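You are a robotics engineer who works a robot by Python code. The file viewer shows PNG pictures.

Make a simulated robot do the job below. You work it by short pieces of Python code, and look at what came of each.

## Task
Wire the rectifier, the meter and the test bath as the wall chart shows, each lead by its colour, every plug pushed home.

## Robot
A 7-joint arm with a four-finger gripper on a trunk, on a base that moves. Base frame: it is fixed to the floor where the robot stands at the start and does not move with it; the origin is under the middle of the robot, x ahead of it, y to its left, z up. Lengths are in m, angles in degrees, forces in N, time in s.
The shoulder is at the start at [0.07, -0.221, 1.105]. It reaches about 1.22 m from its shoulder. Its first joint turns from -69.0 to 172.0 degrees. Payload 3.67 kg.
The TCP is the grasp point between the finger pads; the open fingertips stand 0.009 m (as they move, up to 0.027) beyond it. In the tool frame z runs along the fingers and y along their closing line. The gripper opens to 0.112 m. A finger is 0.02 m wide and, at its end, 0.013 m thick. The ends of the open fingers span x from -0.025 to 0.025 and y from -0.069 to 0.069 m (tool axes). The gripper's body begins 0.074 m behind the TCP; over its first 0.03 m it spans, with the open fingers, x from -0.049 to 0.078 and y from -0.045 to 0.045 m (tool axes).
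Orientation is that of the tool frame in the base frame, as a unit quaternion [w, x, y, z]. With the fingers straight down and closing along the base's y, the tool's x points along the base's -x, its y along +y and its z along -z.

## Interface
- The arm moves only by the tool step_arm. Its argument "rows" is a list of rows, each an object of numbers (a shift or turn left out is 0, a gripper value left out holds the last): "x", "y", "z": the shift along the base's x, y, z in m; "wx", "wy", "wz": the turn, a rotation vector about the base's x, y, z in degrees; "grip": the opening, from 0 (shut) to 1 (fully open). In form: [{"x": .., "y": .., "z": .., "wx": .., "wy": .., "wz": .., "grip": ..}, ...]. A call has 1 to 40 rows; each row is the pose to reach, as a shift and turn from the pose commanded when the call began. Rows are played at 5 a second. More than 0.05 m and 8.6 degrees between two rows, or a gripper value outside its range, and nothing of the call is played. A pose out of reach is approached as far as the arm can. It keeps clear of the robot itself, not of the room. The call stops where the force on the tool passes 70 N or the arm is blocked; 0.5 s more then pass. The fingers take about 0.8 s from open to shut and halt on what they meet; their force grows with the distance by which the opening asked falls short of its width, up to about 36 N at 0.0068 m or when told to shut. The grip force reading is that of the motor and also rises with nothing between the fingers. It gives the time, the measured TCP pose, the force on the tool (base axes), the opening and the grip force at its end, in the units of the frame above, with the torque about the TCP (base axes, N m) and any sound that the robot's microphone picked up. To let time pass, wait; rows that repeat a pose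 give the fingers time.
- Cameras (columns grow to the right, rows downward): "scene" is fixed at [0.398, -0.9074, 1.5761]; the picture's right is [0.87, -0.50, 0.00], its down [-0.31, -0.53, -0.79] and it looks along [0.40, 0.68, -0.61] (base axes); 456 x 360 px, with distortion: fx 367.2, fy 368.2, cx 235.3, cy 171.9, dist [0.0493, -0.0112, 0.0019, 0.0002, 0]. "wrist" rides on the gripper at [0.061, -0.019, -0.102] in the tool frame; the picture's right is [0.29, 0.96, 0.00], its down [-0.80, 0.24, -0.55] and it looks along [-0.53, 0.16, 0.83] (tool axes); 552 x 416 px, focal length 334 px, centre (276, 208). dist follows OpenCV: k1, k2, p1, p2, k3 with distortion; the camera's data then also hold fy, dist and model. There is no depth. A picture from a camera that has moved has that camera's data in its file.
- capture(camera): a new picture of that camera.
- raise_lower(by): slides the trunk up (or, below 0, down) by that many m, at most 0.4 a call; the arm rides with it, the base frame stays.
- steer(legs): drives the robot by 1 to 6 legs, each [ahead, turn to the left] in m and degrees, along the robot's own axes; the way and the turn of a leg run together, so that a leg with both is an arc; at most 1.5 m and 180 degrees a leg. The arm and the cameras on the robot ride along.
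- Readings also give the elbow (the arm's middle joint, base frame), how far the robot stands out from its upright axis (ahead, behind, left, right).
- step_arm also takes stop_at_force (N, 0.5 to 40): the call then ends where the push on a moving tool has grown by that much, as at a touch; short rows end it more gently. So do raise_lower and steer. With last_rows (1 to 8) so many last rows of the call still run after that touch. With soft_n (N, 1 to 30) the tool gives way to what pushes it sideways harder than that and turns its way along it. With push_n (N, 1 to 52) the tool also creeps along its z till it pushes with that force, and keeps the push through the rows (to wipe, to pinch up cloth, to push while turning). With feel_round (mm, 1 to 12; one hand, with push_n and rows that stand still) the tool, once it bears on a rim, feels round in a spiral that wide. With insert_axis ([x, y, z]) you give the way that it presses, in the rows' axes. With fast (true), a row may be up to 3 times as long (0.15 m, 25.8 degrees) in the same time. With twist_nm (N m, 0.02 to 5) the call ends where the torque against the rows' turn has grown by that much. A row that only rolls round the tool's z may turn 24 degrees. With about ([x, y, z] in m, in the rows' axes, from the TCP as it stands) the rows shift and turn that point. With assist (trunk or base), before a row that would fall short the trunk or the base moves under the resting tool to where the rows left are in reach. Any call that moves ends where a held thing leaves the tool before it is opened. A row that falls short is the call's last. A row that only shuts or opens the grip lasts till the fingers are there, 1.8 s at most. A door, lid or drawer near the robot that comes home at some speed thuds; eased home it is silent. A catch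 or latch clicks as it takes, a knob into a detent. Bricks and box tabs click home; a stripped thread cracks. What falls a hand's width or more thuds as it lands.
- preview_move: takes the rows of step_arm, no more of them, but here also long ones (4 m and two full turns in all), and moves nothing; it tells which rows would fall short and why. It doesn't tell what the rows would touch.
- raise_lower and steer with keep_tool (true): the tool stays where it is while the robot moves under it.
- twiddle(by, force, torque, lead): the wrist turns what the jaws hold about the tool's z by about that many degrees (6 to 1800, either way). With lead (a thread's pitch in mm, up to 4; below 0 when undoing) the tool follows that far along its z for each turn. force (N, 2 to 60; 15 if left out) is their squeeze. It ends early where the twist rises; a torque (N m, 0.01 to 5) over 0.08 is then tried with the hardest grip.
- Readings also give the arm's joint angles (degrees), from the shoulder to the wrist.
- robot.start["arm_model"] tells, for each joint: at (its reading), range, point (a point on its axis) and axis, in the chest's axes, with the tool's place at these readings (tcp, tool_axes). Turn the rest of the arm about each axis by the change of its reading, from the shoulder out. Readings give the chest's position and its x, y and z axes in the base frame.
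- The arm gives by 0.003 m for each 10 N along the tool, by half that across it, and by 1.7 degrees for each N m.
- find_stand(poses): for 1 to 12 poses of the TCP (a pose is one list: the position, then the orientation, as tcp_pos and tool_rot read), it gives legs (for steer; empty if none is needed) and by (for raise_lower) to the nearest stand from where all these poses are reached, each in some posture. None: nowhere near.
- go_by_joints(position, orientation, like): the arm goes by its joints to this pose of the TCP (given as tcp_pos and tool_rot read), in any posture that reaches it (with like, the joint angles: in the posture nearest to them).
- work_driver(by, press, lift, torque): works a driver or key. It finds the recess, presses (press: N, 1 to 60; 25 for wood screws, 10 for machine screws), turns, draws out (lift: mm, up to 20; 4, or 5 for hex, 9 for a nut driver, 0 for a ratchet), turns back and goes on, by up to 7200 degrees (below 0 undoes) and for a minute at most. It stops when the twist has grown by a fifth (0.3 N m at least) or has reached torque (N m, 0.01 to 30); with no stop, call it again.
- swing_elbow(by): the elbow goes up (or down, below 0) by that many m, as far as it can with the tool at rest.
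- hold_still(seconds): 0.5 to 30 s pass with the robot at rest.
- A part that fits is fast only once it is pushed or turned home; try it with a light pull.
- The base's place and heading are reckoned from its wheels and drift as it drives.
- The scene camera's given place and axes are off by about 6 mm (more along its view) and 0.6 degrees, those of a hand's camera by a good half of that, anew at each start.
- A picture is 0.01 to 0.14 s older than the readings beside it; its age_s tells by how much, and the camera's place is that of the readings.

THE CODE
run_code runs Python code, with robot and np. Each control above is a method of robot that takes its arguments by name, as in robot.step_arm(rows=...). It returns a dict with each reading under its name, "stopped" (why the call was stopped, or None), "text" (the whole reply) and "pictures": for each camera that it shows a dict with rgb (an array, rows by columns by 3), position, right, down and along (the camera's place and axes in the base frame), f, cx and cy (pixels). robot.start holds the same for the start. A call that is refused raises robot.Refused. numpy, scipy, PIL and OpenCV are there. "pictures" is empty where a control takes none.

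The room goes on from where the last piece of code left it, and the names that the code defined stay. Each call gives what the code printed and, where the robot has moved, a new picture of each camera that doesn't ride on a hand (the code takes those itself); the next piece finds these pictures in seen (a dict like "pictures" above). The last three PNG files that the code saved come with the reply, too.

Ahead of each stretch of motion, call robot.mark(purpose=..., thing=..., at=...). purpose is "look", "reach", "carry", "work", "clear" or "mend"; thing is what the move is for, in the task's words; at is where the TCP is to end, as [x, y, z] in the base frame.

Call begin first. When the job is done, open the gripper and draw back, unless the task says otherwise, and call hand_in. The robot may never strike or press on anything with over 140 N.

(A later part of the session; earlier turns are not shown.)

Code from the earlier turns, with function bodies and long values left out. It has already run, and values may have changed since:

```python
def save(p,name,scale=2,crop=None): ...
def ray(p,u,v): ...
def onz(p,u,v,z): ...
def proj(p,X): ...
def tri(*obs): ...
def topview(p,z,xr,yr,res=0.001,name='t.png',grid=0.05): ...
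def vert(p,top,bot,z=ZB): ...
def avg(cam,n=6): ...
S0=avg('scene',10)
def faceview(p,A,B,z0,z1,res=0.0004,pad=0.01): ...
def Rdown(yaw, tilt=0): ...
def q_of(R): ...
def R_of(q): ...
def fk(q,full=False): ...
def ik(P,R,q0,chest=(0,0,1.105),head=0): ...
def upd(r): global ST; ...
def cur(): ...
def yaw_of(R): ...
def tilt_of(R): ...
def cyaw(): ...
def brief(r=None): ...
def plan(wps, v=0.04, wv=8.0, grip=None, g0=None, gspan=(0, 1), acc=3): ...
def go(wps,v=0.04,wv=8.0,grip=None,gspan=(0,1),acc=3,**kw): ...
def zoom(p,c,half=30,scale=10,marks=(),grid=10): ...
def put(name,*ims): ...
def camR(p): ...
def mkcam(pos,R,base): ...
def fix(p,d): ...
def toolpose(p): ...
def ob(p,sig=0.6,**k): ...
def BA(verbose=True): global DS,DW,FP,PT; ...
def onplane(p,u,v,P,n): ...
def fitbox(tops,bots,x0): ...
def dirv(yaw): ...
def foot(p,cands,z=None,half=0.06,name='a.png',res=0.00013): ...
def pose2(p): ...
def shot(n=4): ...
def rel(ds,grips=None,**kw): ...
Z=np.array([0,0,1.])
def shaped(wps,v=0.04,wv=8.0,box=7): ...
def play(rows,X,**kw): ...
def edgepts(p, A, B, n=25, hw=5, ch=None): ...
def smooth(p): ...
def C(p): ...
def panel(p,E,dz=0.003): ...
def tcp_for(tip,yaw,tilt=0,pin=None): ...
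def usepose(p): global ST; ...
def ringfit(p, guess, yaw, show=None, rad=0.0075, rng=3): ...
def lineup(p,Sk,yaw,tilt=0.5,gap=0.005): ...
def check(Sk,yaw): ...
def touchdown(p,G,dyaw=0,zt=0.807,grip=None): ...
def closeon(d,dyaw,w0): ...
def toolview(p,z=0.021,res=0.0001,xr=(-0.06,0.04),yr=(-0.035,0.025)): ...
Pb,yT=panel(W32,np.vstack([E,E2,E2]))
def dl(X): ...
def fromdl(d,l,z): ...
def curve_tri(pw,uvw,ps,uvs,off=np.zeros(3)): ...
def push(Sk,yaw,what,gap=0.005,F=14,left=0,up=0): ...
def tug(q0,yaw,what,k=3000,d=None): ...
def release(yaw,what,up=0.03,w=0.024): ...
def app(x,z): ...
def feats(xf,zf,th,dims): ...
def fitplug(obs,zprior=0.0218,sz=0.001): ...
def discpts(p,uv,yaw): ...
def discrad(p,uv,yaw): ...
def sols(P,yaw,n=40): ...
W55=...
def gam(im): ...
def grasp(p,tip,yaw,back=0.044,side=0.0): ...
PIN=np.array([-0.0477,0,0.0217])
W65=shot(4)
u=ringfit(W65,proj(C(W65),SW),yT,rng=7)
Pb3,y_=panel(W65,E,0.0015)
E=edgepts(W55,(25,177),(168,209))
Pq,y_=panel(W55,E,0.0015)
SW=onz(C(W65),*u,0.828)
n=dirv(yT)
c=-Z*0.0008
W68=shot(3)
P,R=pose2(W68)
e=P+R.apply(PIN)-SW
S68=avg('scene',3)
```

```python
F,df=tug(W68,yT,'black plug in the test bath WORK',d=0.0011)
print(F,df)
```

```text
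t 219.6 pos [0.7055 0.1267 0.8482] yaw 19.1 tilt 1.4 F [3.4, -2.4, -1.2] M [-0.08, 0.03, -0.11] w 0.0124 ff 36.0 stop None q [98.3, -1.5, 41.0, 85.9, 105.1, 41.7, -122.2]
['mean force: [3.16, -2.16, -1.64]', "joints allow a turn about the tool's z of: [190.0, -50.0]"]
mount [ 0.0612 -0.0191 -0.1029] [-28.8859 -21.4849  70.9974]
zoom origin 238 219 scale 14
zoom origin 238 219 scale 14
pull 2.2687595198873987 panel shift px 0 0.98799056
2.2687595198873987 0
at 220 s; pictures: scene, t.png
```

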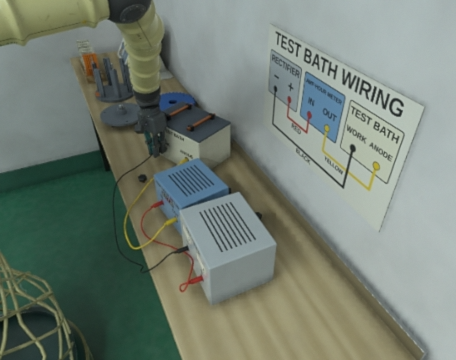

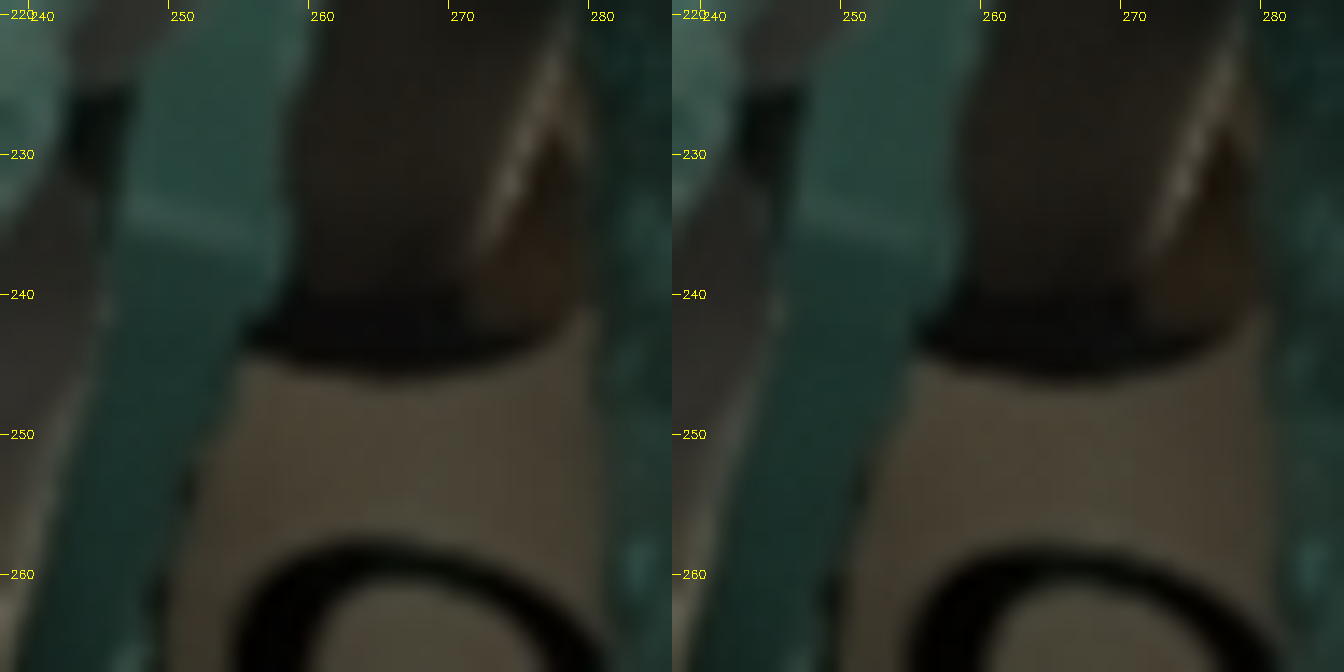

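```python
release(yT,'black plug in the test bath WORK')
W70=shot(3); usepose(W70)
save(W70,'w70.png',2)
print(cur())
```

```text
t 221.2 pos [0.6985 0.1248 0.8792] yaw 19.1 tilt 1.4 F [0.6, 0.1, 0.3] M [0.04, 0.0, 0.0] w 0.0241 ff 0.0 stop None q [101.1, -0.4, 42.0, 89.3, 105.2, 42.4, -121.0]
["joints allow a turn about the tool's z of: [190.0, -50.0]"]
mount [ 0.0617 -0.0197 -0.1024] [-28.9248 -21.5302  70.9922]
(array([0.6986, 0.1241, 0.8789]), Rotation.from_matrix(array([[-0.9446, -0.3274,  0.0232],
                            [-0.3272,  0.9449,  0.0101],
                            [-0.0252,  0.002 , -0.9997]])))
at 221 s; pictures: scene, w70.png
```

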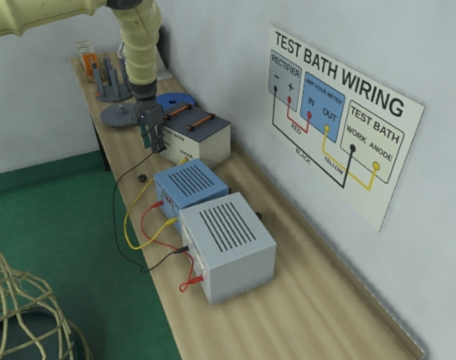

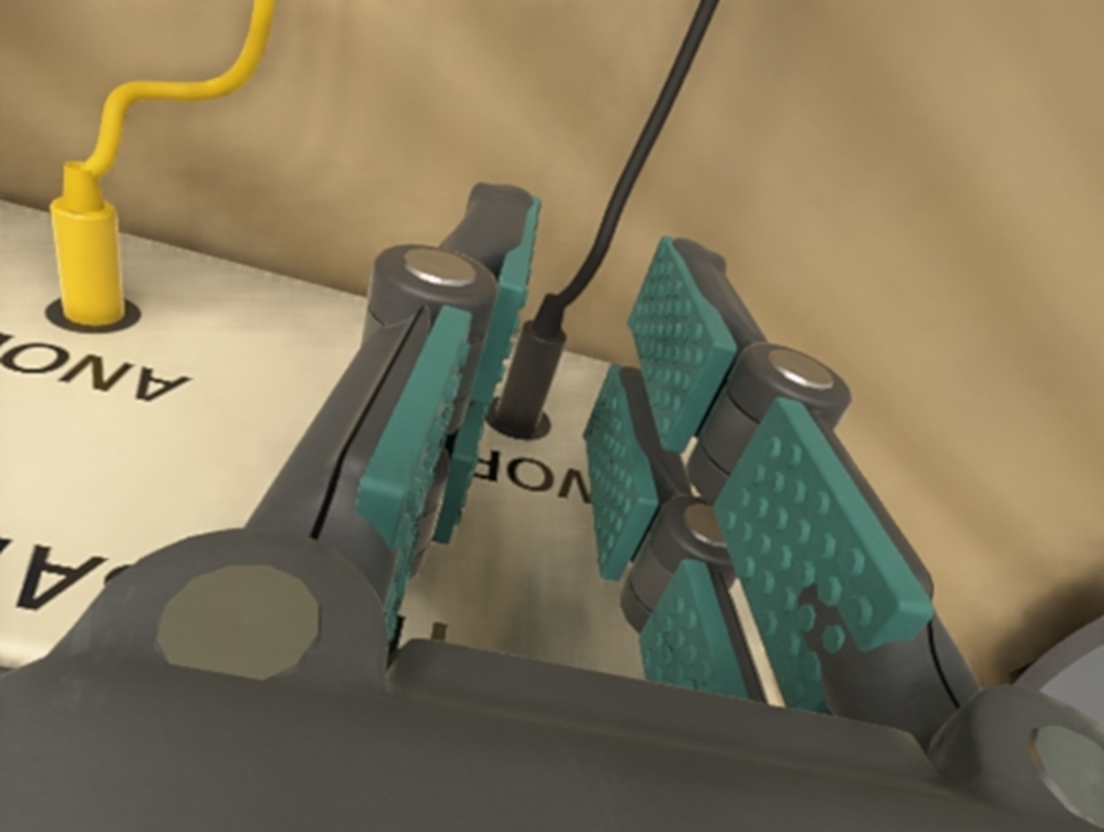

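```python
robot.mark(purpose='clear',thing='the wired rectifier, meter and test bath',at=[0.50,0.05,1.08])
r=go([[0.66,0.115,0.97,15,0],[0.50,0.05,1.08,0,0]],grip=1.0,gspan=(0.3,0.9))
W71=shot(3)
save(W71,'w71.png',2)
S71=avg('scene',4)
save(S71,'s71.png',3)
save(S0,'s0.png',3)
```

```text
t 223.7 pos [0.4998 0.0524 1.0791] yaw 0.3 tilt 0.1 F [0.1, -0.2, 0.8] M [-0.01, -0.02, 0.02] w 0.1114 ff 0.1 stop None q [128.1, 6.3, 43.9, 126.5, 107.1, 38.5, -85.4]
mount [ 0.0604 -0.0197 -0.1037] [-28.9875 -21.5206  70.9881]
at 224 s; pictures: scene, w71.png, s71.png, s0.png
```

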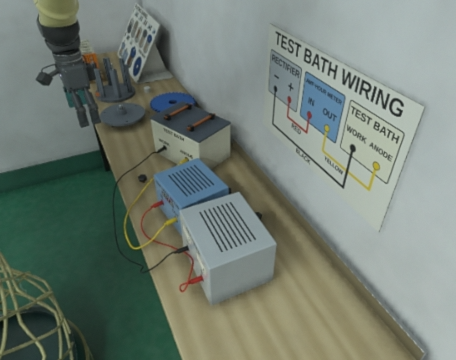

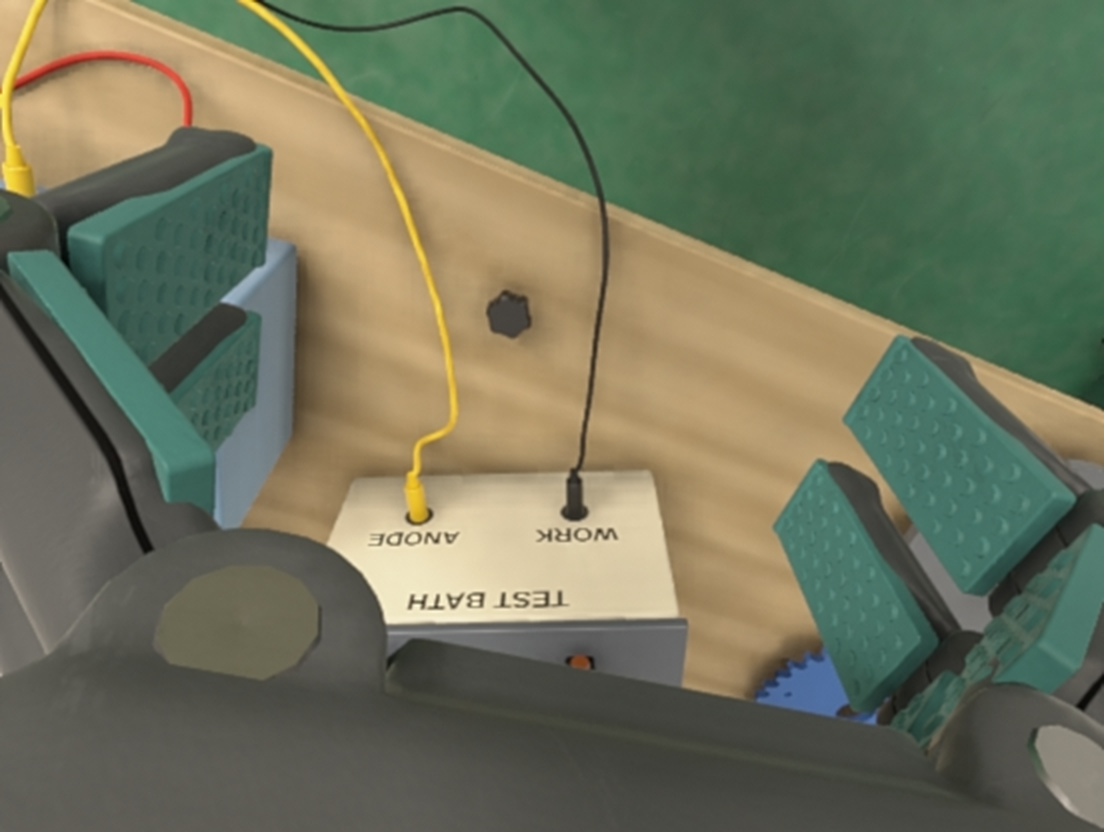

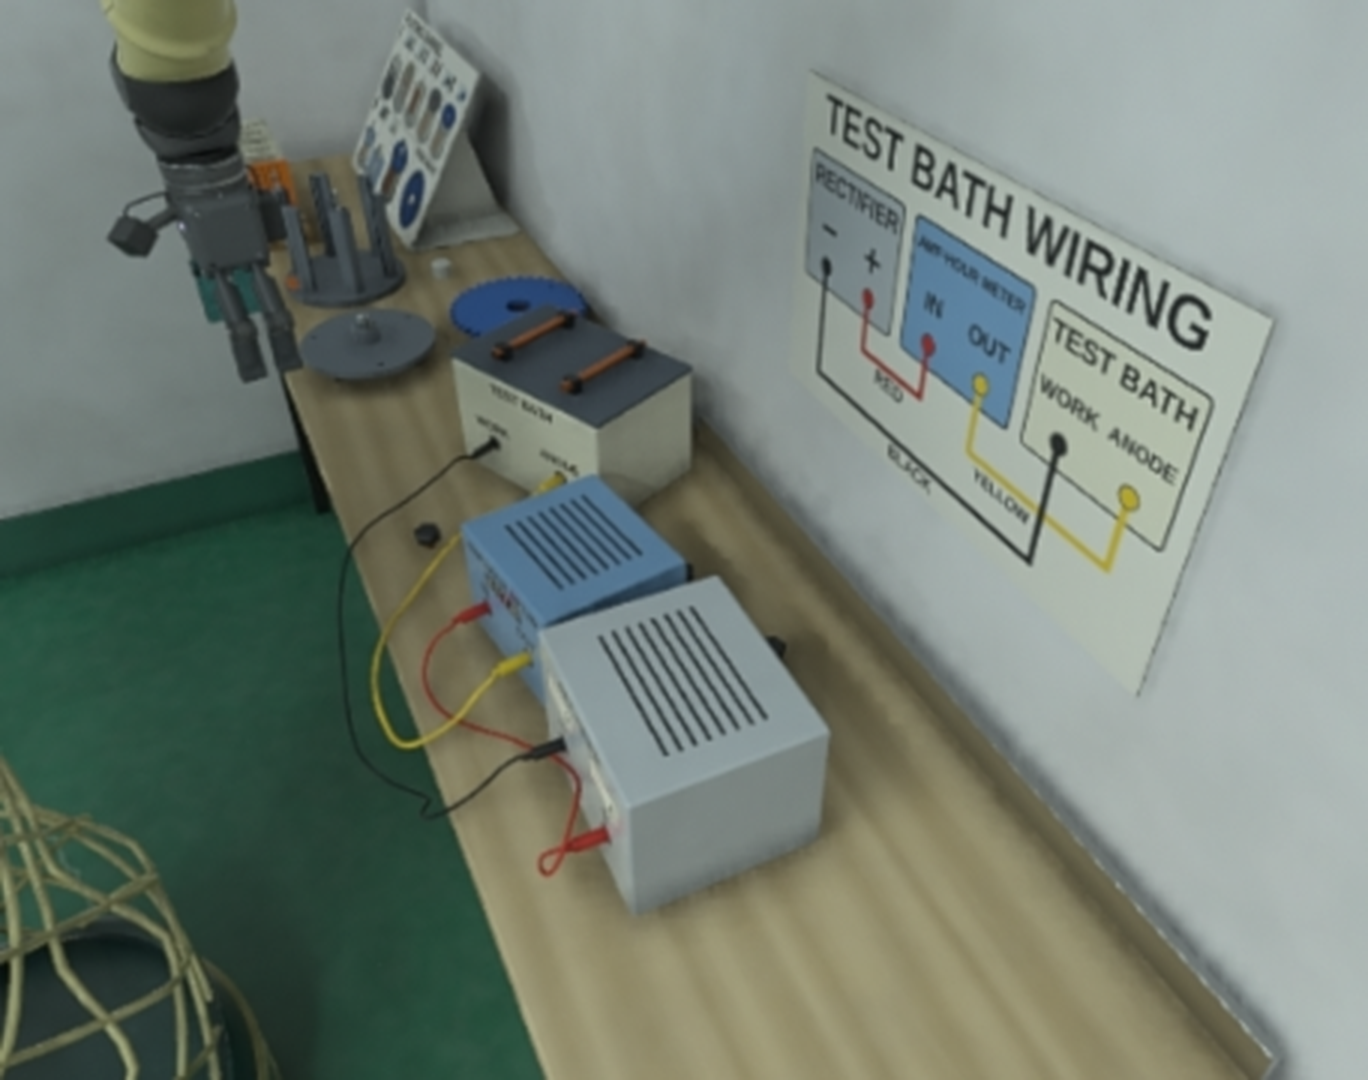

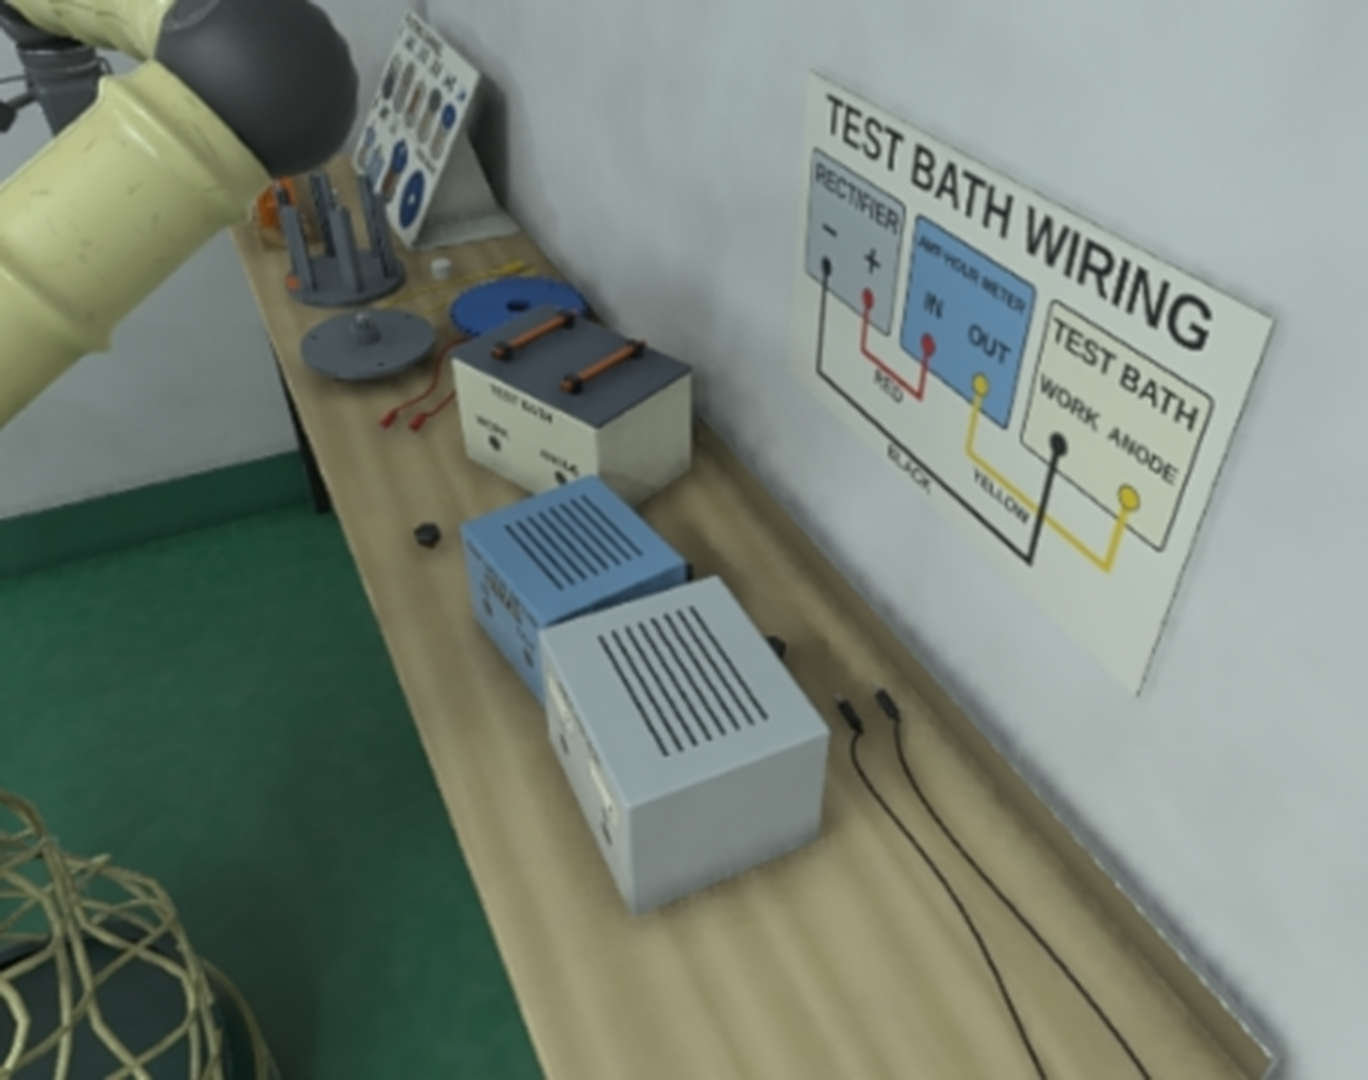

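```python
S72=avg('scene',8)
save(S72,'s72.png',9,(125,185,225,300))
```

```text
at 224 s; pictures: s72.png
```

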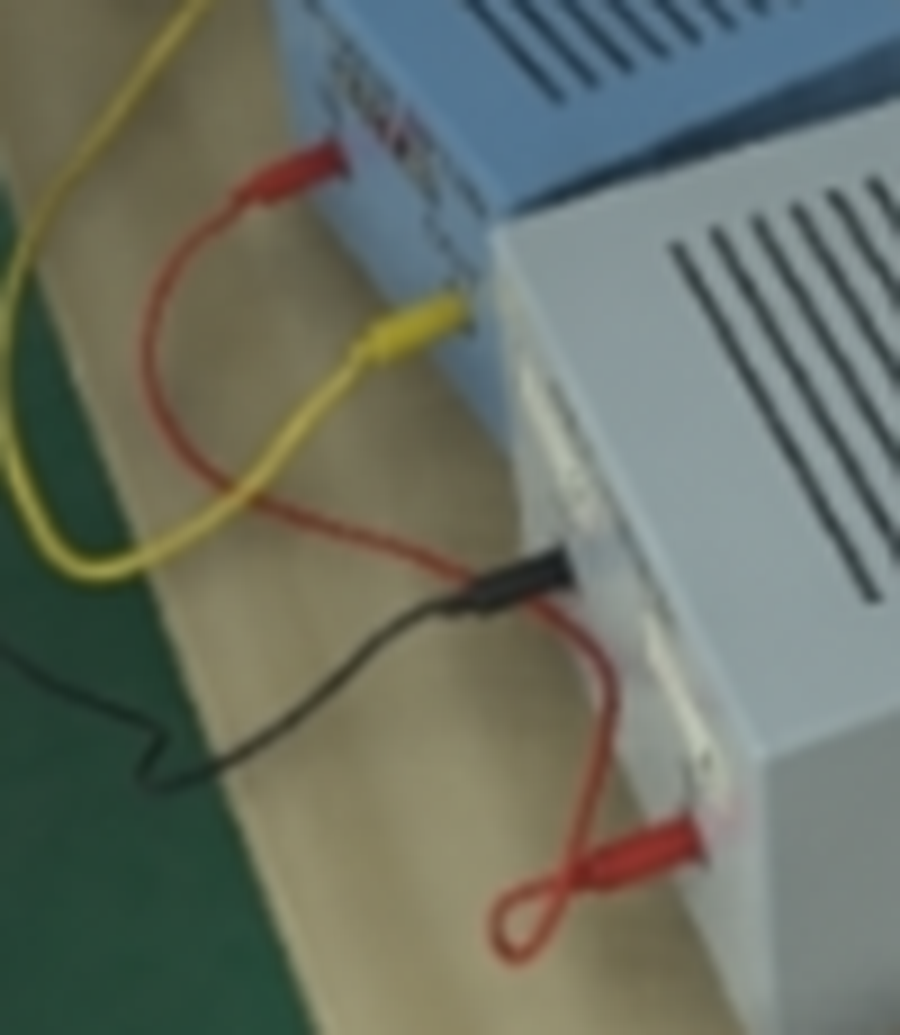

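Request:
hand_in()

```text
Handed in.
```

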